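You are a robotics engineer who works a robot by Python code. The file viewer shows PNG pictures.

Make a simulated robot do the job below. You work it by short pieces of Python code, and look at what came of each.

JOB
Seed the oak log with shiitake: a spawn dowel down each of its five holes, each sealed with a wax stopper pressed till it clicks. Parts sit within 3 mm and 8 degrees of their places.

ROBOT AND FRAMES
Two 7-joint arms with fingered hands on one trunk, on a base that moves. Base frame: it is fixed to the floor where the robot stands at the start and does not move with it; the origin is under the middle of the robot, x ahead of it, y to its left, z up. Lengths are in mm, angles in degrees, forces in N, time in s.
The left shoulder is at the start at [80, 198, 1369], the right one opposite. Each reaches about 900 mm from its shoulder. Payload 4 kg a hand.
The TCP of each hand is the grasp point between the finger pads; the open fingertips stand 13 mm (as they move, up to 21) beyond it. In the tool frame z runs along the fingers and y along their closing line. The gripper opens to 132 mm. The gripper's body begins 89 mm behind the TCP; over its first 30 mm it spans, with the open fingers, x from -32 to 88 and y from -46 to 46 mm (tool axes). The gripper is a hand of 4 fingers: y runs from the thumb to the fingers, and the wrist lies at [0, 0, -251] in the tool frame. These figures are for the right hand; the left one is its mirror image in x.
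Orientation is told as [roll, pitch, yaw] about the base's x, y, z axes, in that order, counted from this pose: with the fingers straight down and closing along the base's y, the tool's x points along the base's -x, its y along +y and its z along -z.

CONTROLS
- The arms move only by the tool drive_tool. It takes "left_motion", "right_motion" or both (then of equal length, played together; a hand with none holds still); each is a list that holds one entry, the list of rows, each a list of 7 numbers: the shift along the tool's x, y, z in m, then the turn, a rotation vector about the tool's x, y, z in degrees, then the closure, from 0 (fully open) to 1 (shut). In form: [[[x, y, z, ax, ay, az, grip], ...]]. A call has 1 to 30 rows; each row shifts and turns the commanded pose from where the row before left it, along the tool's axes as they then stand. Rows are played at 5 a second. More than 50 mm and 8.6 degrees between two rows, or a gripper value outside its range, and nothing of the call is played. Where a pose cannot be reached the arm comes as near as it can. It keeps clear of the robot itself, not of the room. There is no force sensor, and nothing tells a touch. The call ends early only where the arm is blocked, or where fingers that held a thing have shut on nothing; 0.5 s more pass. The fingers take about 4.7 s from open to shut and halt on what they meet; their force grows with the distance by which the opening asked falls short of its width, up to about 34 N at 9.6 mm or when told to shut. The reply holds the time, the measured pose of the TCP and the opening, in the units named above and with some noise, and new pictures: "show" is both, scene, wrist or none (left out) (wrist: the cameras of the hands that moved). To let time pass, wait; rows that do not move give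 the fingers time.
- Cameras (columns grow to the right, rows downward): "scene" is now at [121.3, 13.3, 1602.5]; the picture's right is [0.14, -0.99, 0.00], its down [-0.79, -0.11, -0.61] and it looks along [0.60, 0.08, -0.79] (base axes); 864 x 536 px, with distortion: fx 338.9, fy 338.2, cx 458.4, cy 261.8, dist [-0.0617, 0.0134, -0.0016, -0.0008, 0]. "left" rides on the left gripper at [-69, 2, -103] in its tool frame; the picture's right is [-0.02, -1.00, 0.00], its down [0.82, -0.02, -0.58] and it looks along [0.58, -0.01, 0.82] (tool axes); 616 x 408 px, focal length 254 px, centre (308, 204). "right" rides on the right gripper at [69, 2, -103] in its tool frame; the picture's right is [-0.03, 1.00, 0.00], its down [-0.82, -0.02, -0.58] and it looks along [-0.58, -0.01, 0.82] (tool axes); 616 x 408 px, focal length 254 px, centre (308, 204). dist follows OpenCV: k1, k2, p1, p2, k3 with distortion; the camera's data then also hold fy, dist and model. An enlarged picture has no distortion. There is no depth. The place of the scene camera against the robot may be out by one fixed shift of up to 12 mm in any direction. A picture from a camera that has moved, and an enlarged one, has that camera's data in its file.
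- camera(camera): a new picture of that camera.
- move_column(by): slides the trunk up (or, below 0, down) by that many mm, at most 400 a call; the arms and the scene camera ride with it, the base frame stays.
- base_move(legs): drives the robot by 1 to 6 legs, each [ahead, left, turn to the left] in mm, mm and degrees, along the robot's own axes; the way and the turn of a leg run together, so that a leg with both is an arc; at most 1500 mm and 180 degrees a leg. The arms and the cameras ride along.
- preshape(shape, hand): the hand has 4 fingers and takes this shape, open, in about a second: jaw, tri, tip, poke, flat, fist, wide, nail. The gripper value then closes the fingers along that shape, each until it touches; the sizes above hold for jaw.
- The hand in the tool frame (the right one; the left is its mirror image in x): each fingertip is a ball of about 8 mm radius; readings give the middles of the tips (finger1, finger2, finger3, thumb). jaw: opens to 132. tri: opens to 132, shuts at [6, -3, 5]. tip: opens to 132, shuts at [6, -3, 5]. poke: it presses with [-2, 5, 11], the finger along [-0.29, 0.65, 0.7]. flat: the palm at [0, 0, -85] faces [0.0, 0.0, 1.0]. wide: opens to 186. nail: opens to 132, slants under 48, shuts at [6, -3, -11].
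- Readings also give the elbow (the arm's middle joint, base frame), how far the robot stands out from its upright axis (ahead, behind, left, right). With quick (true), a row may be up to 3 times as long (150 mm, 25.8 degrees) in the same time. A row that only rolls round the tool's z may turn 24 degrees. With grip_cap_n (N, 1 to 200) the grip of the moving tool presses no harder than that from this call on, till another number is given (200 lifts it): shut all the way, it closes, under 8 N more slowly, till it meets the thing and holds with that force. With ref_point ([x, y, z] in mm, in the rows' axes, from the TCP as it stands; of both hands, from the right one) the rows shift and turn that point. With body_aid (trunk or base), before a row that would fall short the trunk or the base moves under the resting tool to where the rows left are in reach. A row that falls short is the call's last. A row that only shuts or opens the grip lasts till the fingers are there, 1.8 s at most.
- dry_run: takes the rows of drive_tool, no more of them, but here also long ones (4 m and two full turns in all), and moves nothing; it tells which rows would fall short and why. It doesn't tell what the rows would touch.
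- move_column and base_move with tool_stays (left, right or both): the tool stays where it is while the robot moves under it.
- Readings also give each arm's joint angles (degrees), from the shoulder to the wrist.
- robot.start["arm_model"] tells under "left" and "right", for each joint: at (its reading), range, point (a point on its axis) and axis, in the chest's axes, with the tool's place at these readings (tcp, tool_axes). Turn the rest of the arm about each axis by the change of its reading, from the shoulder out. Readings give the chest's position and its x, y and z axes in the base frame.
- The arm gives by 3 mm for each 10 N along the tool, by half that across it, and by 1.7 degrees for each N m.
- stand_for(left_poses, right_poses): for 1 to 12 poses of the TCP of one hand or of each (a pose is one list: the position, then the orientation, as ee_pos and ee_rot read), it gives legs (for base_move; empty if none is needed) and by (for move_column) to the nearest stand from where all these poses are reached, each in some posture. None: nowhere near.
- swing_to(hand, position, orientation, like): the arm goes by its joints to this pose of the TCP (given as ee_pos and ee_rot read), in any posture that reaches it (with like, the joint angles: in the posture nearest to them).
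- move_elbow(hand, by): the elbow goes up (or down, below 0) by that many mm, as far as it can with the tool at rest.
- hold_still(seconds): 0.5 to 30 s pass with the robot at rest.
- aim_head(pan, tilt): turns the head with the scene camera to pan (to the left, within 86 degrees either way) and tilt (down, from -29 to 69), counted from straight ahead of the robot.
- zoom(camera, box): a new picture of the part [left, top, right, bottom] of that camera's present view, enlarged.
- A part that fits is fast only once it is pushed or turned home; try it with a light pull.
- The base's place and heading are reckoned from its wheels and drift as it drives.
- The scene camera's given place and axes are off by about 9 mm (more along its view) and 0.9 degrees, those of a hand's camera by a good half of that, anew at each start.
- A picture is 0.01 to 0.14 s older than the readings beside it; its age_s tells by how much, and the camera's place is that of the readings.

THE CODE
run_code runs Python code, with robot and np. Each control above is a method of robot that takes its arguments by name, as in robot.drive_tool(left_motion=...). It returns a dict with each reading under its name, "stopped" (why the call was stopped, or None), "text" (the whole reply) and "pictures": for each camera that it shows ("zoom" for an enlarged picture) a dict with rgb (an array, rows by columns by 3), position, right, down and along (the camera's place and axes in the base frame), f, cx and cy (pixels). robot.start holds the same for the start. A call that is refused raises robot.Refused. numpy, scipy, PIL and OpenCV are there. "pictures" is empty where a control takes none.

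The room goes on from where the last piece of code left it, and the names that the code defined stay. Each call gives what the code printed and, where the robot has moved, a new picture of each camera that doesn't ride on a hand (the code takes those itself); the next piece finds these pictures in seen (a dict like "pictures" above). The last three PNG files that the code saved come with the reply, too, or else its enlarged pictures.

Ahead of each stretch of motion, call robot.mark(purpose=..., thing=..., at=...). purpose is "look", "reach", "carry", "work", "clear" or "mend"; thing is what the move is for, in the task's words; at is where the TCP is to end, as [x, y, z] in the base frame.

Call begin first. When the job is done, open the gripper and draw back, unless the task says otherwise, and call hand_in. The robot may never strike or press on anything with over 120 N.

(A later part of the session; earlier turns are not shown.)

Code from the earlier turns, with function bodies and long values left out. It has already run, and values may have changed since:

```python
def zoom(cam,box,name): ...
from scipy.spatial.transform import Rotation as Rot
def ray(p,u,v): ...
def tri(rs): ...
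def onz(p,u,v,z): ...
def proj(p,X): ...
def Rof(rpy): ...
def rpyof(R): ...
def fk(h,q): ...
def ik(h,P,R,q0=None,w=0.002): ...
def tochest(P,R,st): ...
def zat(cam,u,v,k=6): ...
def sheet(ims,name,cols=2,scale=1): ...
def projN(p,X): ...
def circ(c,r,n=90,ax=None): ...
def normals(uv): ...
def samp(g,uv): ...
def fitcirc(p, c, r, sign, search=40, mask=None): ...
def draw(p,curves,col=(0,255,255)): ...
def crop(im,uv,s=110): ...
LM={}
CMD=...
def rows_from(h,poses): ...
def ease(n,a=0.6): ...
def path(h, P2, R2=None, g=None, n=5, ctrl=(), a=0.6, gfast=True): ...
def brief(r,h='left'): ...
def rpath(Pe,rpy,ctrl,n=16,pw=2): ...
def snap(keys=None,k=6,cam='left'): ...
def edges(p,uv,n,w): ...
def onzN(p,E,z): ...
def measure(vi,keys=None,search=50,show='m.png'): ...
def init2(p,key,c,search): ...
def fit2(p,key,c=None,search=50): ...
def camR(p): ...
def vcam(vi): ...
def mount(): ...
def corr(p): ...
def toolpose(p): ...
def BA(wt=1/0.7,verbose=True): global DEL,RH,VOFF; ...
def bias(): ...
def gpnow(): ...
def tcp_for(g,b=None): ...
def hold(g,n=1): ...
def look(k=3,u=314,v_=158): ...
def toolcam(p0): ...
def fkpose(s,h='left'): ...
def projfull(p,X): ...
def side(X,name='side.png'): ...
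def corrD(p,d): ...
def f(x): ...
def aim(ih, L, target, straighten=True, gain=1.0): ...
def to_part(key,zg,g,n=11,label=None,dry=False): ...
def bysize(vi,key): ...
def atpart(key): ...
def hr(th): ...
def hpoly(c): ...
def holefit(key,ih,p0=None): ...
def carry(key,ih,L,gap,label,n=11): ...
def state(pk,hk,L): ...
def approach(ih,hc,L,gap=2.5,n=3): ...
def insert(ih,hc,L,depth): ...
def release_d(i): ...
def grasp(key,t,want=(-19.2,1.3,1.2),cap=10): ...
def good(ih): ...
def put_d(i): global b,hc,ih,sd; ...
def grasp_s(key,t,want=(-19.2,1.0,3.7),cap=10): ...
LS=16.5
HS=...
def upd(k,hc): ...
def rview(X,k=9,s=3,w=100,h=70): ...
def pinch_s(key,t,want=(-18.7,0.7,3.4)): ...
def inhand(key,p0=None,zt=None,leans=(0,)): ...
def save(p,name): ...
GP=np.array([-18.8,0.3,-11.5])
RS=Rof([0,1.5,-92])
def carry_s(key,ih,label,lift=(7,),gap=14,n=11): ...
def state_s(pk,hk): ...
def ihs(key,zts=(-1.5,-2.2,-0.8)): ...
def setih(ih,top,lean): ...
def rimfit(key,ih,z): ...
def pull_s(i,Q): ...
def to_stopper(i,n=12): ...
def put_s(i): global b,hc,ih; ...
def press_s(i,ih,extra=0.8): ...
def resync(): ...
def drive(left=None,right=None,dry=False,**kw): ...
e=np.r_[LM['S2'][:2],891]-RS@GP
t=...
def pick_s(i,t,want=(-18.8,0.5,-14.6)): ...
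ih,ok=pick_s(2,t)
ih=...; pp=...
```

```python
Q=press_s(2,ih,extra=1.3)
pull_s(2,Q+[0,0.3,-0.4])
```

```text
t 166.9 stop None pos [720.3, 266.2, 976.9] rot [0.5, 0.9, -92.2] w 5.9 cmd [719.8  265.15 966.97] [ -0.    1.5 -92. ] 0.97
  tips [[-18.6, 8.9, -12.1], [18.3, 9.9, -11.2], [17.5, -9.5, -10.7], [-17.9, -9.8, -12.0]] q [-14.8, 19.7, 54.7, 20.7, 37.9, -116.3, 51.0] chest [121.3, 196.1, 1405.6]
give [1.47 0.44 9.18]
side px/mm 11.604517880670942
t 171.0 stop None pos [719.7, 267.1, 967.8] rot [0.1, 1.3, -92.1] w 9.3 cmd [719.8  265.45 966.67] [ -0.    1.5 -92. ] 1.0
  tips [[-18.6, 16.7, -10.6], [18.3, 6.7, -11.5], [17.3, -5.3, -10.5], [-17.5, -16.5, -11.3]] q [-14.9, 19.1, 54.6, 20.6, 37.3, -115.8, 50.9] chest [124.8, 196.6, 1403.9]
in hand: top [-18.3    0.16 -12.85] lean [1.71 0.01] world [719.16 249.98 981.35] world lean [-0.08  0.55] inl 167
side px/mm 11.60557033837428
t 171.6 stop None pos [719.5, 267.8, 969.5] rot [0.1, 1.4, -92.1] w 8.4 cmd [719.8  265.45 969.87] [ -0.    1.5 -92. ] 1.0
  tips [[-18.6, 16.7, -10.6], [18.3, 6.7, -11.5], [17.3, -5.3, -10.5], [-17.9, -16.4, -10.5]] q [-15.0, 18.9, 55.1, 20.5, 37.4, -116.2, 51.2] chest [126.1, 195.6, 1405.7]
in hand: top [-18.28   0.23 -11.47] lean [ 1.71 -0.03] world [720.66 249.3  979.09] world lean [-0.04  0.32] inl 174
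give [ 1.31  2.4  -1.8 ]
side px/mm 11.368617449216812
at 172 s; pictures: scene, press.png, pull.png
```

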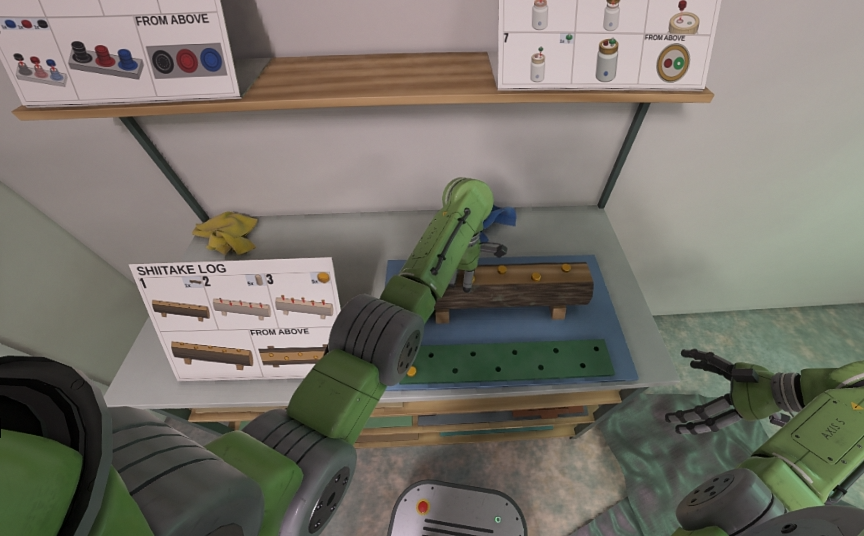

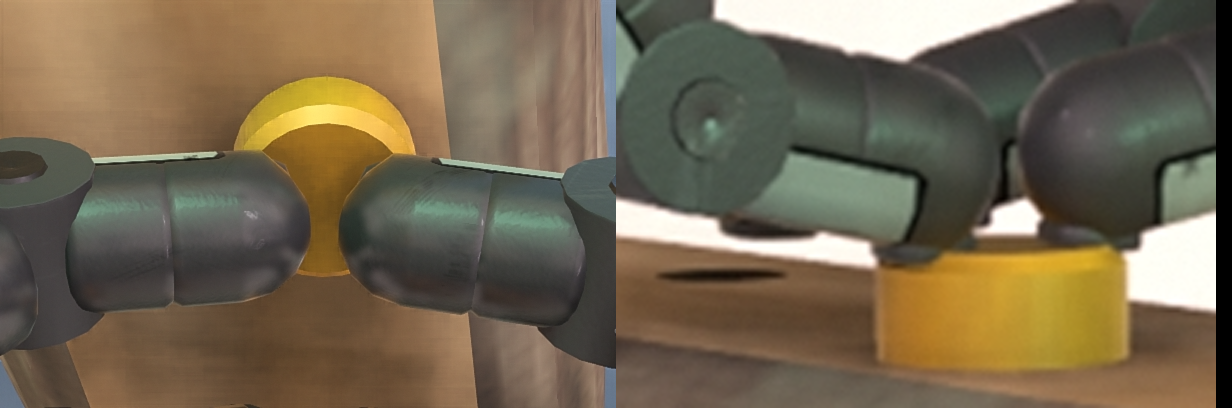

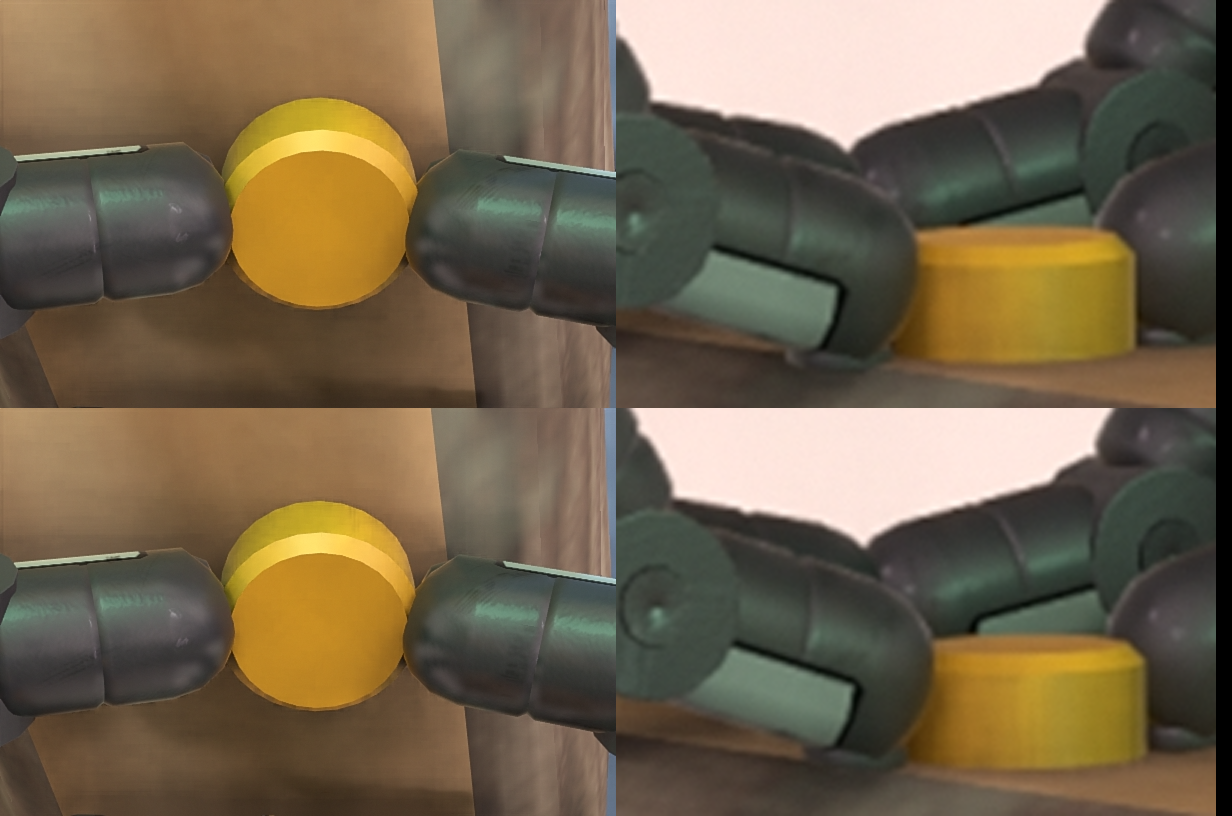

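```python
P,R,g=CMD['left']; P=P.copy()
robot.mark(purpose='clear',thing='wax stopper 2',at=[float(x) for x in P]); drive(left=hold(0.755))
e=np.r_[LM['S1'][:2],886.5]-RS@GP-np.array([0.6,1.0,0.6])
pp=path('left',e,RS,g=0.755,n=13,ctrl=[np.r_[P[:2]*0.95+e[:2]*0.05,1018],np.r_[e[:2]*0.72+P[:2]*0.28,1015],np.r_[e[:2],915]],a=0.85)
print(np.array([p[0] for p in pp]))
if 'every row' in drive(left=pp,dry=True)['text']:
    robot.mark(purpose='reach',thing='wax stopper 1',at=[float(x) for x in e-[0,0,4]])
    drive(left=pp); t=atpart('S1'); save(look(3.4,312,170),'a.png')
```

```text
t 173.1 stop None pos [720.0, 266.3, 971.3] rot [0.1, 1.4, -92.1] w 31.9 cmd [719.8  265.45 969.87] [ -0.    1.5 -92. ] 0.755
  tips [[-17.7, 24.3, -10.5], [18.4, 23.7, -10.6], [18.4, -24.3, -11.0], [-17.5, -24.1, -11.1]] q [-15.0, 19.0, 55.1, 20.5, 37.5, -116.2, 51.2] chest [125.8, 195.7, 1404.9]
[[718.2  266.26 974.64]
 [712.26 269.26 982.83]
 [698.73 276.11 991.28]
 [676.13 287.54 996.49]
 [645.83 302.86 995.45]
 [611.64 320.16 986.54]
 [578.37 336.99 970.15]
 [550.3  351.19 948.63]
 [529.89 361.51 925.63]
 [517.46 367.8  904.92]
 [511.51 370.81 889.15]
 [509.6  371.77 879.27]
 [509.37 371.89 874.9 ]]
every row is in reach
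left fingertips at the last pose, as now bent (base frame): [[533.0, 354.0, 886.0], [534.0, 390.0, 886.0], [487.0, 392.0, 887.0], [485.0, 356.0, 886.0]]
t 176.1 stop None pos [510.7, 371.8, 875.4] rot [0.1, 1.4, -92.1] w 32.0 cmd [509.37 371.89 874.9 ] [  0.    1.5 -92. ] 0.755
  tips [[-17.7, 24.3, -10.5], [18.4, 23.7, -10.6], [18.4, -24.3, -11.0], [-17.5, -24.1, -11.1]] q [-5.8, -44.4, 77.9, 54.5, 32.6, -106.7, 37.2] chest [123.6, 197.1, 1412.2]
view 26 ['S1']
26 S1 [508.37 353.05 884.5 ] r 9.42 10.94 sc 0.94 inl 0.92 
part top in tool (by size) [-18.91  -0.26  -9.08] gp [508.92 353.23 886.66] bias [-0.08  0.43  0.76]
at 176 s; pictures: scene, a.png
```

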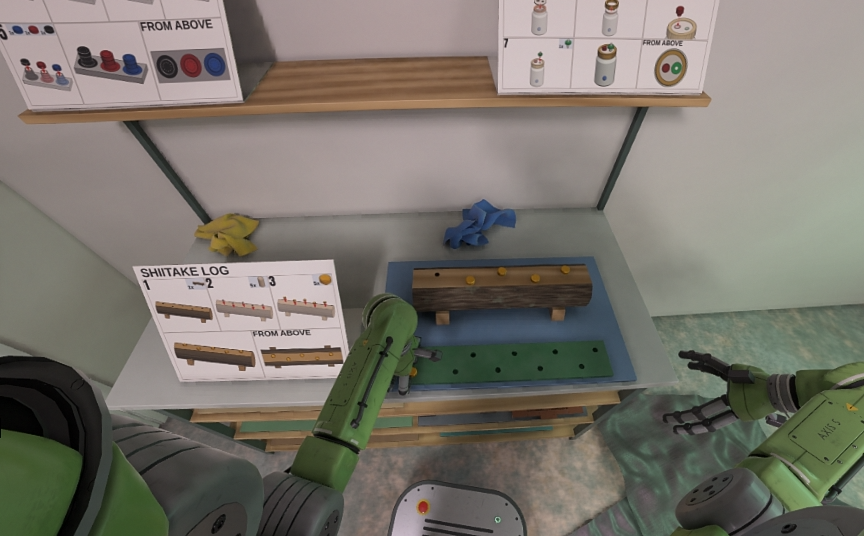

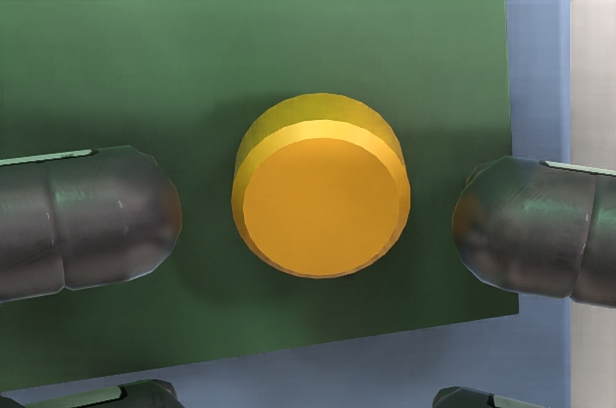

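```python
ih,ok=pick_s(1,t)
LM['H1']=LM['H1']+[0.6,-0.5,-0.5]; HS['H1']=[list(LM['H1'])]
if ok:
    P,Rs,g=CMD['left']; bb=ih['top']-LS*ih['ax']; Rn=Rot.from_rotvec(np.cross(Rs@ih['ax'],[0,0,1.])).as_matrix()@Rs
    e=LM['H1']+[0,0.3,13]-Rn@bb
    first=[(P+[0,0,7],Rs,g)]; CMD['left'][0]=first[-1][0]
    pp=first+path('left',e,Rn,n=12,ctrl=[np.r_[P[:2]+[5,-1],935],np.r_[P[:2]*0.6+e[:2]*0.4,1030],np.r_[e[:2],e[2]+32]],a=0.6); CMD['left'][0]=P
    print(np.array([p[0] for p in pp]))
    if 'every row' in drive(left=pp,dry=True)['text']:
        drive(left=pp); ih,hc,b=state_s('S1','H1'); sheet([ih['im'],ih['him'],rview(LM['H1']+[0,0,12],w=100,h=68,s=3)],'b.png')
```

```text
t 178.6 stop None pos [509.5, 372.5, 870.1] rot [0.2, 1.2, -92.0] w 10.2 cmd [508.61 371.95 869.37] [  0.    1.5 -92. ] 1.0
  tips [[-17.8, 17.2, -11.9], [17.9, 4.6, -11.8], [17.7, -6.7, -11.9], [-18.2, -17.6, -12.3]] q [-5.6, -44.2, 77.2, 54.4, 32.2, -105.7, 36.6] chest [123.1, 196.9, 1412.2]
in hand: top [-18.81   0.48 -13.47] lean [ 1.51 -0.28] world [508.27 354.43 884.34] world lean [-0.43  0.38] inl 176
t 179.4 stop None pos [508.2, 374.5, 873.8] rot [0.1, 1.4, -92.1] w 9.3 cmd [508.61 371.95 874.87] [  0.    1.5 -92. ] 1.0
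  tips [[-17.8, 17.2, -11.9], [18.7, 5.2, -11.0], [17.7, -6.7, -11.9], [-17.8, -17.3, -10.9]] q [-5.5, -44.7, 77.8, 54.9, 32.4, -106.4, 36.8] chest [123.6, 197.0, 1412.2]
in hand: top [-18.8    0.35 -13.11] lean [ 5.32 -0.86] world [509.32 354.84 886.69] world lean [-0.84  4.1 ] inl 174
[[ 508.61  371.95  881.87]
 [ 510.45  371.7   891.93]
 [ 516.42  371.06  907.82]
 [ 528.97  369.85  928.56]
 [ 549.54  367.93  951.77]
 [ 577.81  365.35  974.13]
 [ 611.48  362.28  992.31]
 [ 646.64  359.07 1003.98]
 [ 678.7   356.14 1008.5 ]
 [ 703.69  353.85 1006.92]
 [ 719.54  352.38 1001.49]
 [ 726.79  351.71  994.87]
 [ 728.34  351.57  989.4 ]]
every row is in reach
left fingertips at the last pose, as now bent (base frame): [[745.0, 333.0, 1000.0], [734.0, 370.0, 1003.0], [722.0, 370.0, 1004.0], [711.0, 335.0, 1000.0]]
t 182.4 stop None pos [728.4, 353.8, 989.9] rot [-0.9, 5.2, -91.9] w 9.2 cmd [728.34 351.57 989.4 ] [ -0.86   5.33 -92.05] 1.0
  tips [[-17.8, 17.2, -11.9], [18.7, 5.2, -11.0], [17.7, -6.7, -11.9], [-17.8, -17.3, -10.9]] q [-7.4, 18.4, 58.7, 17.7, 34.7, -118.4, 44.6] chest [125.1, 196.3, 1412.8]
in hand: top [-18.29   0.27 -11.76] lean [ 2.33 -1.07] world [ 727.86  335.45 1000.18] world lean [-0.27 -2.92] inl 152
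hole seen at [727.86 332.83 971.21] inl 94 of 160
  bottom - hole [ 0.07  3.46 12.49]
side px/mm 10.342008530544184
at 182 s; pictures: scene, g.png, b.png
```

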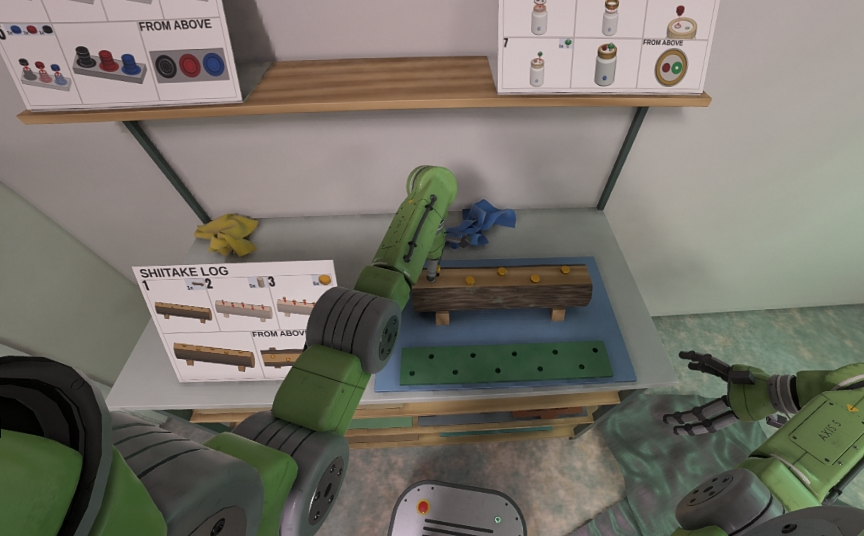

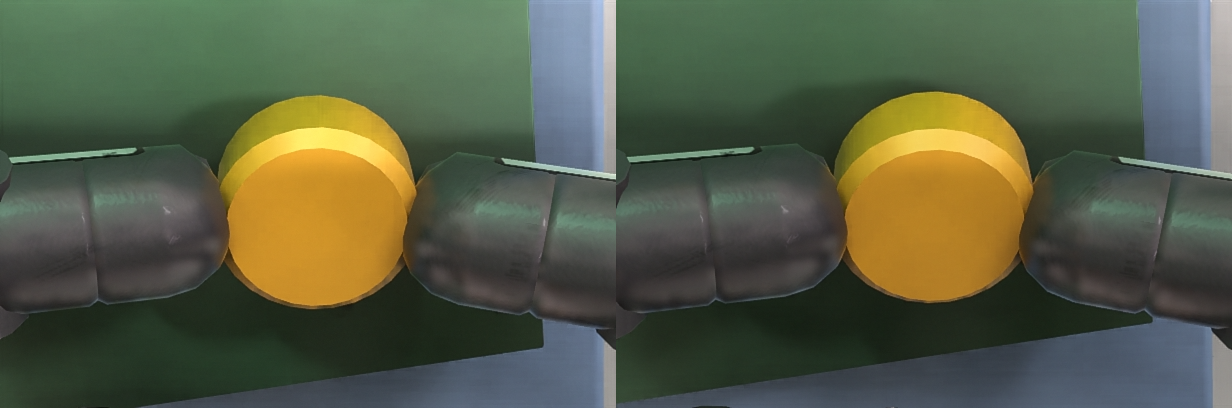

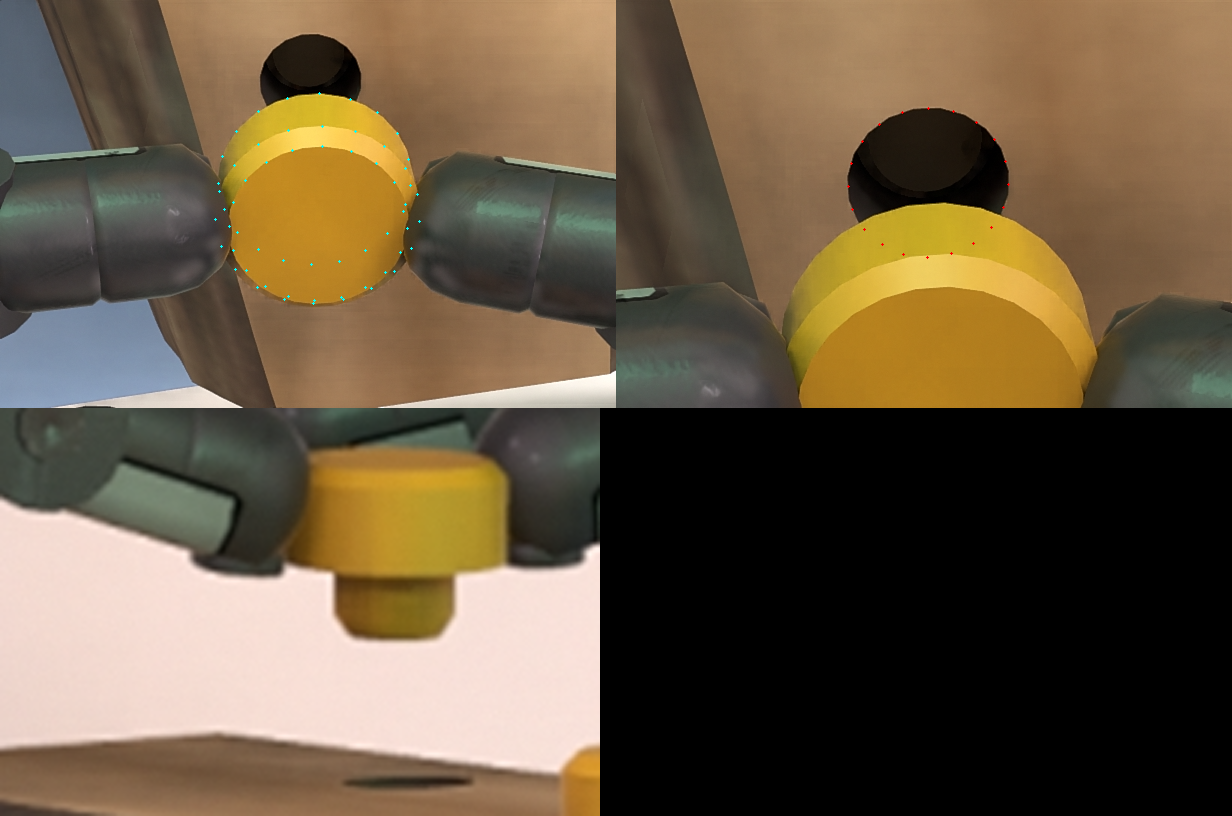

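```python
ih=setih(ih,[-18.8,0.3,-13.1],[1.7,-1.0])
put_s(1)
```

```text
bottom now [727.95 335.84 985.  ] target [727.86 333.13 976.01] bias [-0.24  3.17  0.77]
t 183.5 stop None pos [728.1, 349.9, 978.9] rot [-0.8, 1.7, -91.8] w 9.2 cmd [728.26 349.15 979.23] [ -0.95   1.77 -92.06] 1.0
  tips [[-17.8, 17.2, -11.9], [18.7, 5.2, -11.0], [17.7, -6.7, -11.9], [-17.8, -17.3, -10.9]] q [-6.1, 18.1, 57.7, 18.0, 37.2, -116.2, 42.4] chest [124.8, 196.4, 1412.8]
in hand: top [-18.25   0.27 -11.68] lean [ 2.24 -1.09] world [727.3  331.24 990.04] world lean [-0.18  0.75] inl 148
side px/mm 10.31171580712951
rim not seen
by pose [-0.65 -1.49  3.74] by rim None
bottom now [727.36 330.59 974.95] target [728.01 332.08 966.01] bias [-0.74  0.62 -0.29]
t 184.7 stop None pos [728.7, 351.6, 971.2] rot [-0.8, 1.7, -91.8] w 9.2 cmd [728.78 350.34 970.29] [ -0.95   1.77 -92.06] 1.0
  tips [[-17.8, 17.2, -11.9], [18.7, 5.2, -11.0], [17.7, -6.7, -11.9], [-17.8, -17.3, -10.9]] q [-5.9, 18.5, 56.2, 18.1, 36.5, -114.7, 41.4] chest [124.8, 196.1, 1412.8]
in hand: top [-18.92   0.21 -12.99] lean [ 3.3  -1.08] world [728.76 332.3  982.81] world lean [-0.27  1.84] inl 172
side px/mm 10.307506034234567
at 185 s; pictures: scene, a.png
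```

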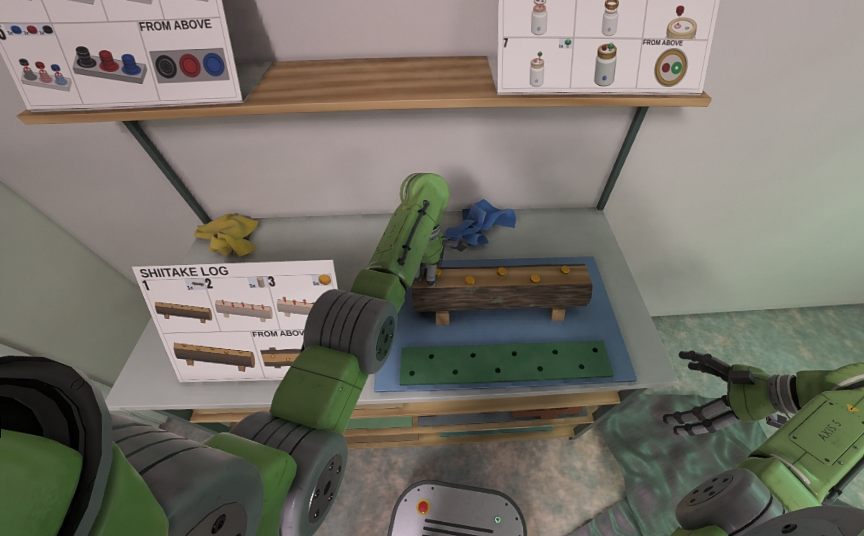

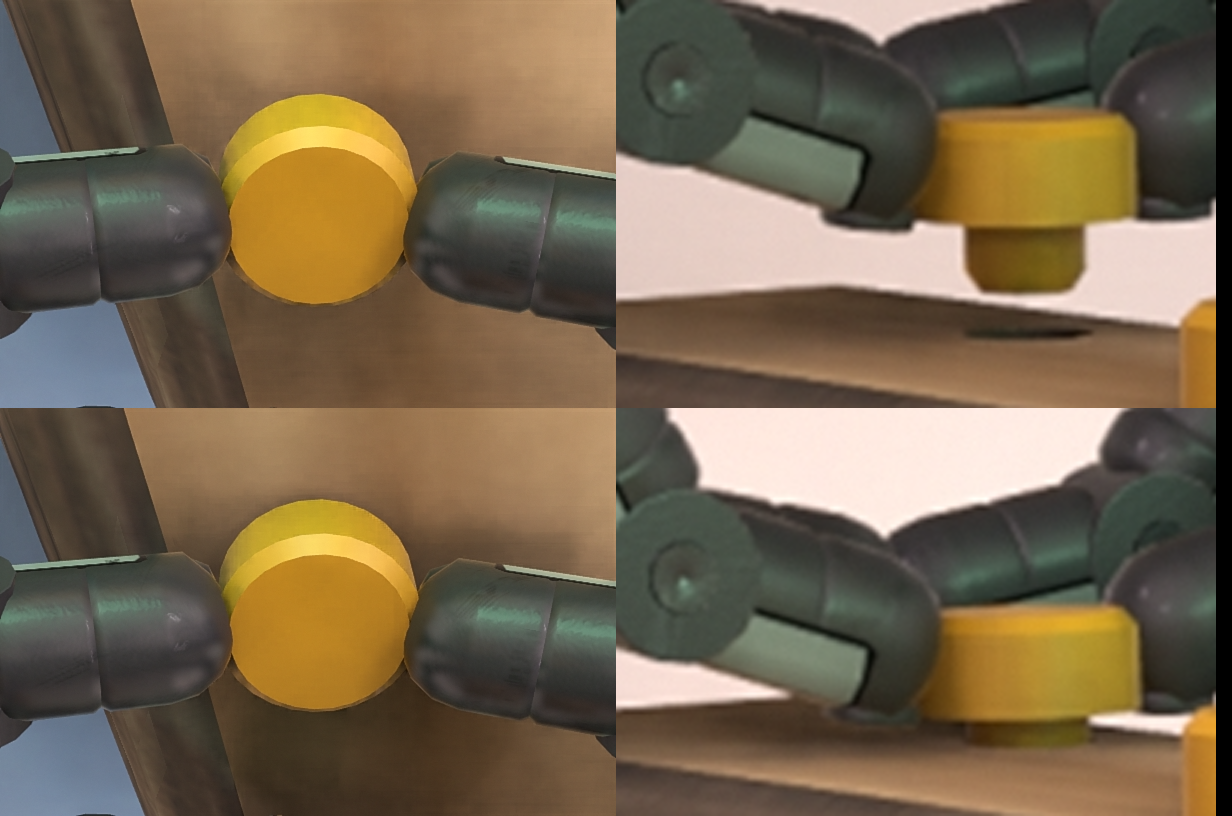

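```python
Q=press_s(1,ih,extra=2.6)
pull_s(1,Q+[0,0.3,-2.0])
```

```text
t 190.1 stop None pos [729.5, 351.0, 977.3] rot [0.5, 0.9, -92.1] w 6.3 cmd [728.78 349.24 967.58] [ -0.    1.5 -92. ] 0.97
  tips [[-18.1, 8.5, -12.3], [19.0, 9.9, -11.6], [18.0, -10.1, -11.2], [-18.0, -10.2, -11.9]] q [-5.6, 17.6, 57.2, 18.9, 36.8, -114.0, 40.6] chest [121.1, 196.5, 1412.5]
give [2.44 1.8  8.88]
side px/mm 10.272560903866022
t 194.3 stop None pos [727.6, 351.3, 968.0] rot [0.1, 1.5, -92.1] w 11.3 cmd [728.78 349.54 966.98] [ -0.    1.5 -92. ] 1.0
  tips [[-18.0, 17.7, -12.2], [18.0, 6.7, -11.8], [17.5, -5.9, -12.8], [-18.5, -16.4, -12.1]] q [-6.0, 17.0, 57.0, 18.8, 35.8, -113.3, 40.7] chest [124.6, 197.5, 1413.5]
in hand: top [-18.49   0.98 -13.52] lean [1.71 0.1 ] world [728.99 333.38 981.12] world lean [-0.01  0.34] inl 185
side px/mm 10.068372408221926
t 195.2 stop None pos [728.1, 350.9, 969.6] rot [0.2, 1.5, -92.1] w 9.7 cmd [728.78 349.54 970.18] [ -0.    1.5 -92. ] 1.0
  tips [[-18.0, 17.7, -12.2], [18.0, 6.7, -11.8], [17.5, -5.9, -12.8], [-17.6, -16.0, -10.4]] q [-5.9, 17.0, 57.2, 18.8, 35.8, -113.5, 40.7] chest [125.0, 197.2, 1413.5]
in hand: top [-18.88   0.57 -12.44] lean [1.86 0.16] world [727.65 332.03 981.29] world lean [0.01 0.42] inl 180
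give [-0.94  1.69 -0.85]
side px/mm 10.066751795733923
at 195 s; pictures: scene, press.png, pull.png
```

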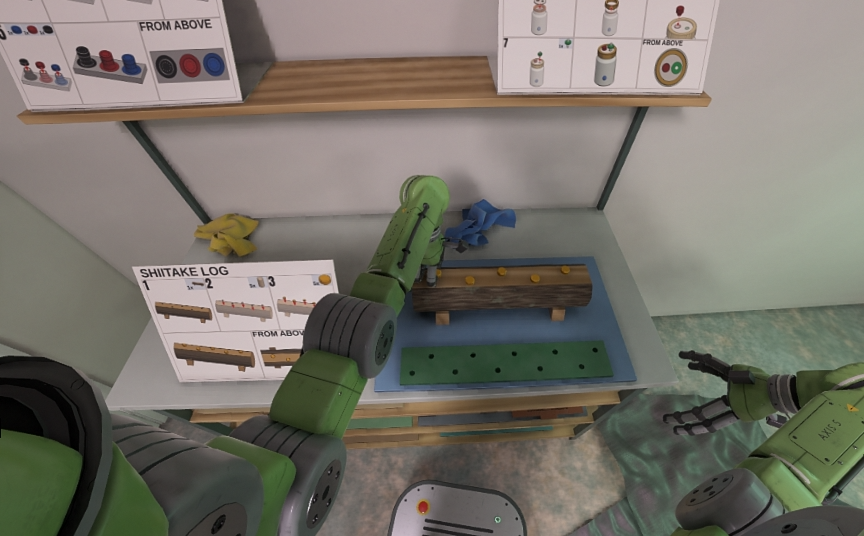

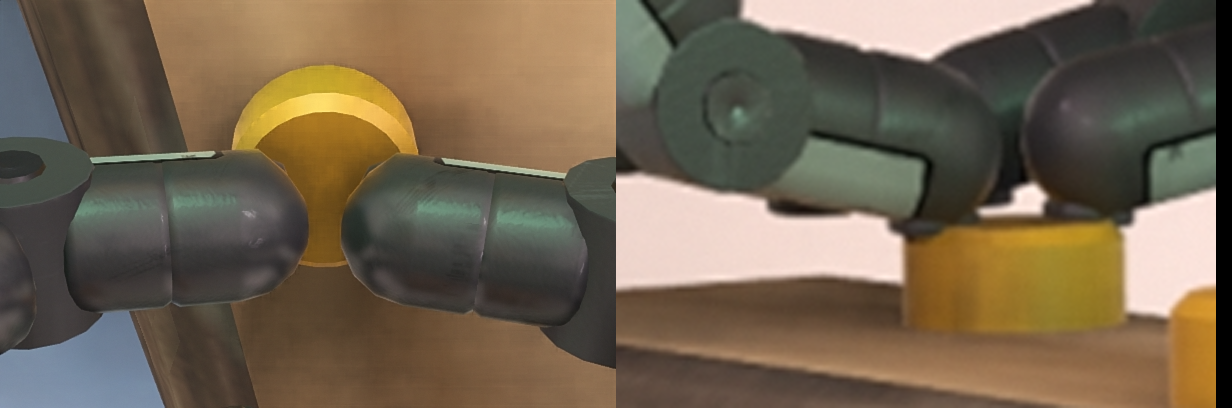

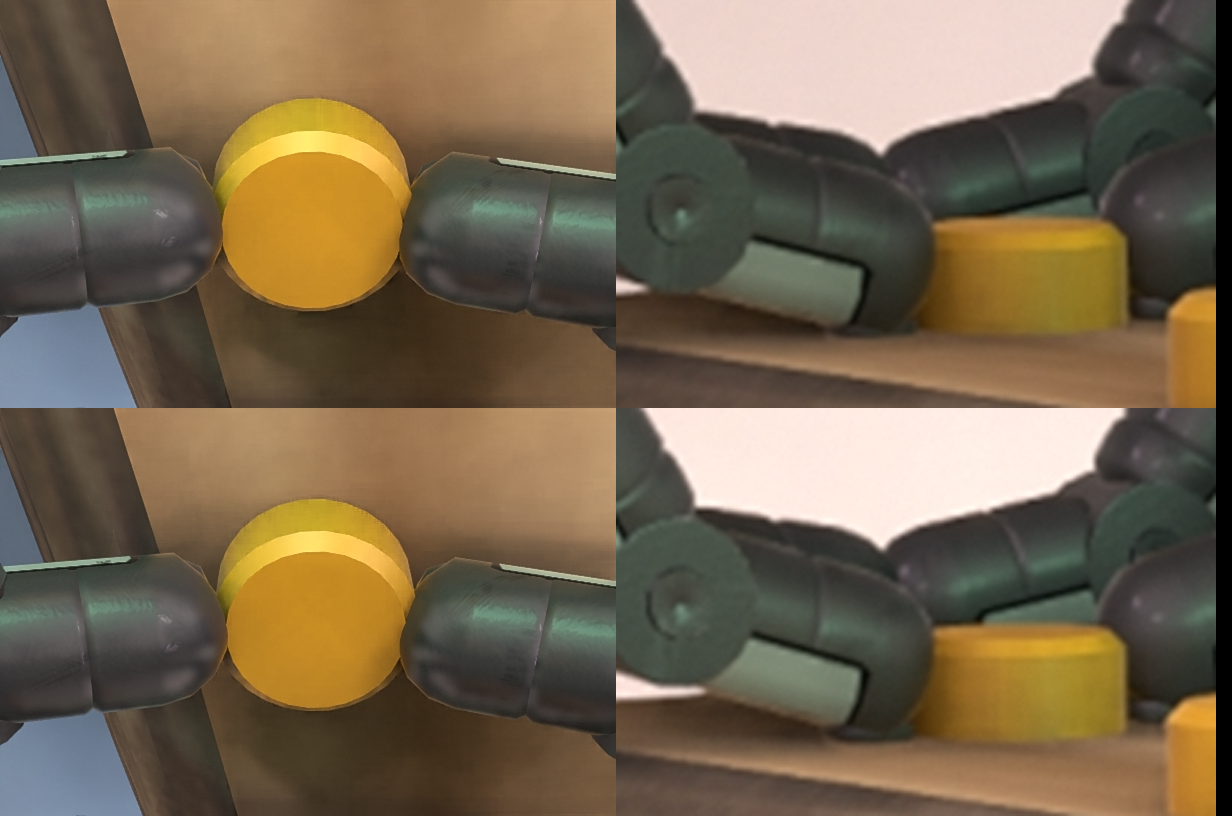

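```python
P,R,g=CMD['left']; P=P.copy(); e=np.array([610.,352,1045])
robot.mark(purpose='clear',thing='oak log',at=[float(x) for x in e])
pp=path('left',e,n=9,ctrl=[P+[0,0,65]],a=0.7)
pp=[(P,R,0.755)]+[(p[0],p[1],0.755 if p[0][2]<P[2]+25 else 0.0) for p in pp]+[(e,R,0.0)]
if 'every row' in drive(left=pp,dry=True)['text']:
    drive(left=pp,grip_cap_n=200)
z=robot.zoom(camera='scene',box=[370,230,650,404])['pictures']['zoom']; save(z,'a.png')
sheet([rview(LM['H%d'%i]+[0,0,5],w=100,h=60,s=2) for i in range(1,6)],'b.png',3)
```

```text
every row is in reach
left fingertips at the last pose, as now bent (base frame): [[627.0, 335.0, 1057.0], [617.0, 371.0, 1058.0], [605.0, 371.0, 1058.0], [593.0, 336.0, 1056.0]]
t 198.8 stop None pos [611.6, 354.7, 1044.2] rot [0.2, 1.5, -92.0] w 131.6 cmd [ 610.  352. 1045.] [ -0.    1.5 -92. ] 0.0
  tips [[-18.2, 73.8, 4.8], [18.3, 74.1, 5.2], [17.9, -74.3, 5.7], [-18.7, -74.1, 5.4]] q [-7.1, -22.7, 96.4, 32.6, 48.5, -134.6, 54.3] chest [124.7, 197.6, 1413.5]
side px/mm 6.717599031594259
side px/mm 7.722145586478811
side px/mm 8.215376864968977
side px/mm 9.503132752500376
side px/mm 10.81369106711404
at 199 s; pictures: scene, a.png, b.png
```

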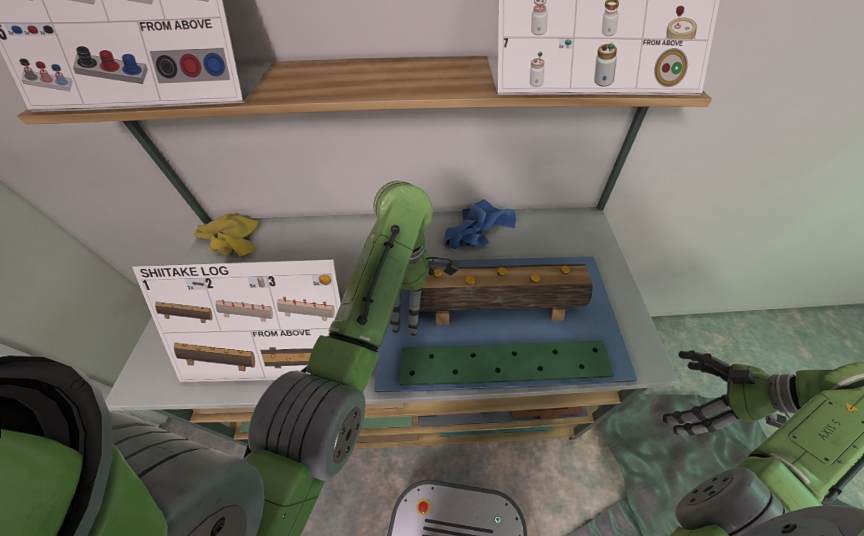

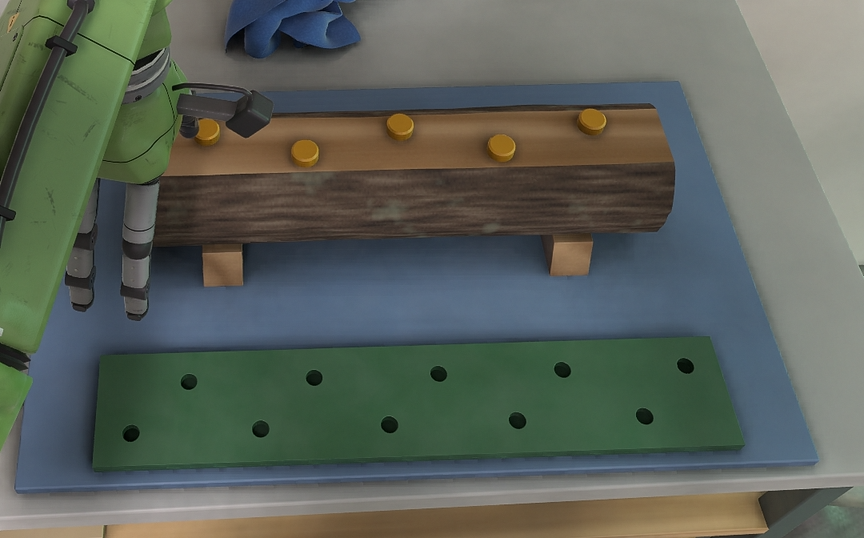

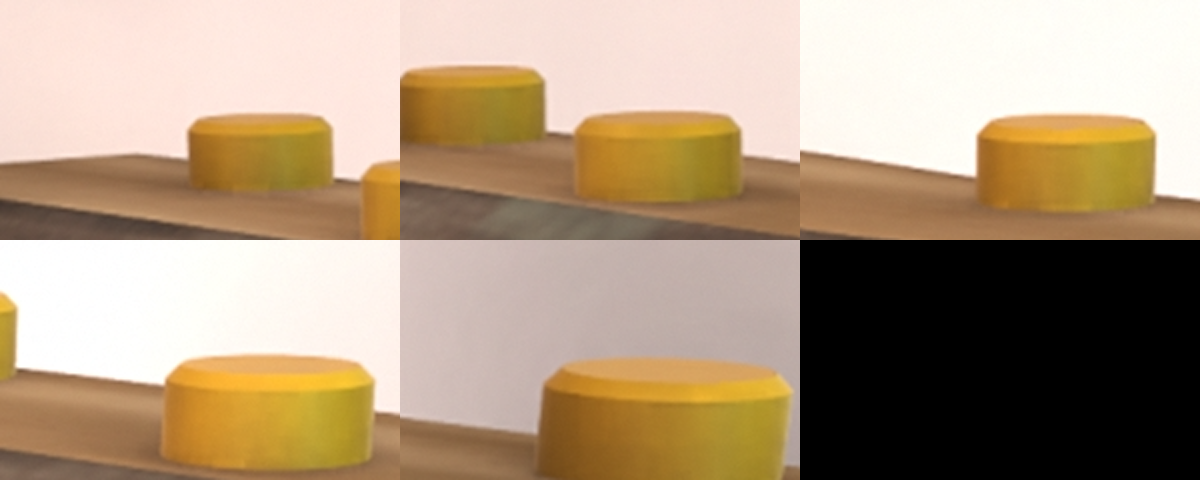

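```python
save(rview(LM['H5']+[0,0,2],w=160,h=100,s=2),'b.png')
```

```text
side px/mm 10.787765073060058
at 199 s; pictures: b.png
```

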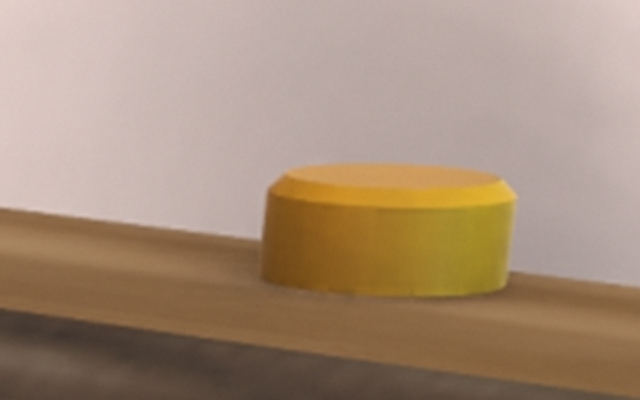

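Request:
hand_in()

```text
Handed in.
```

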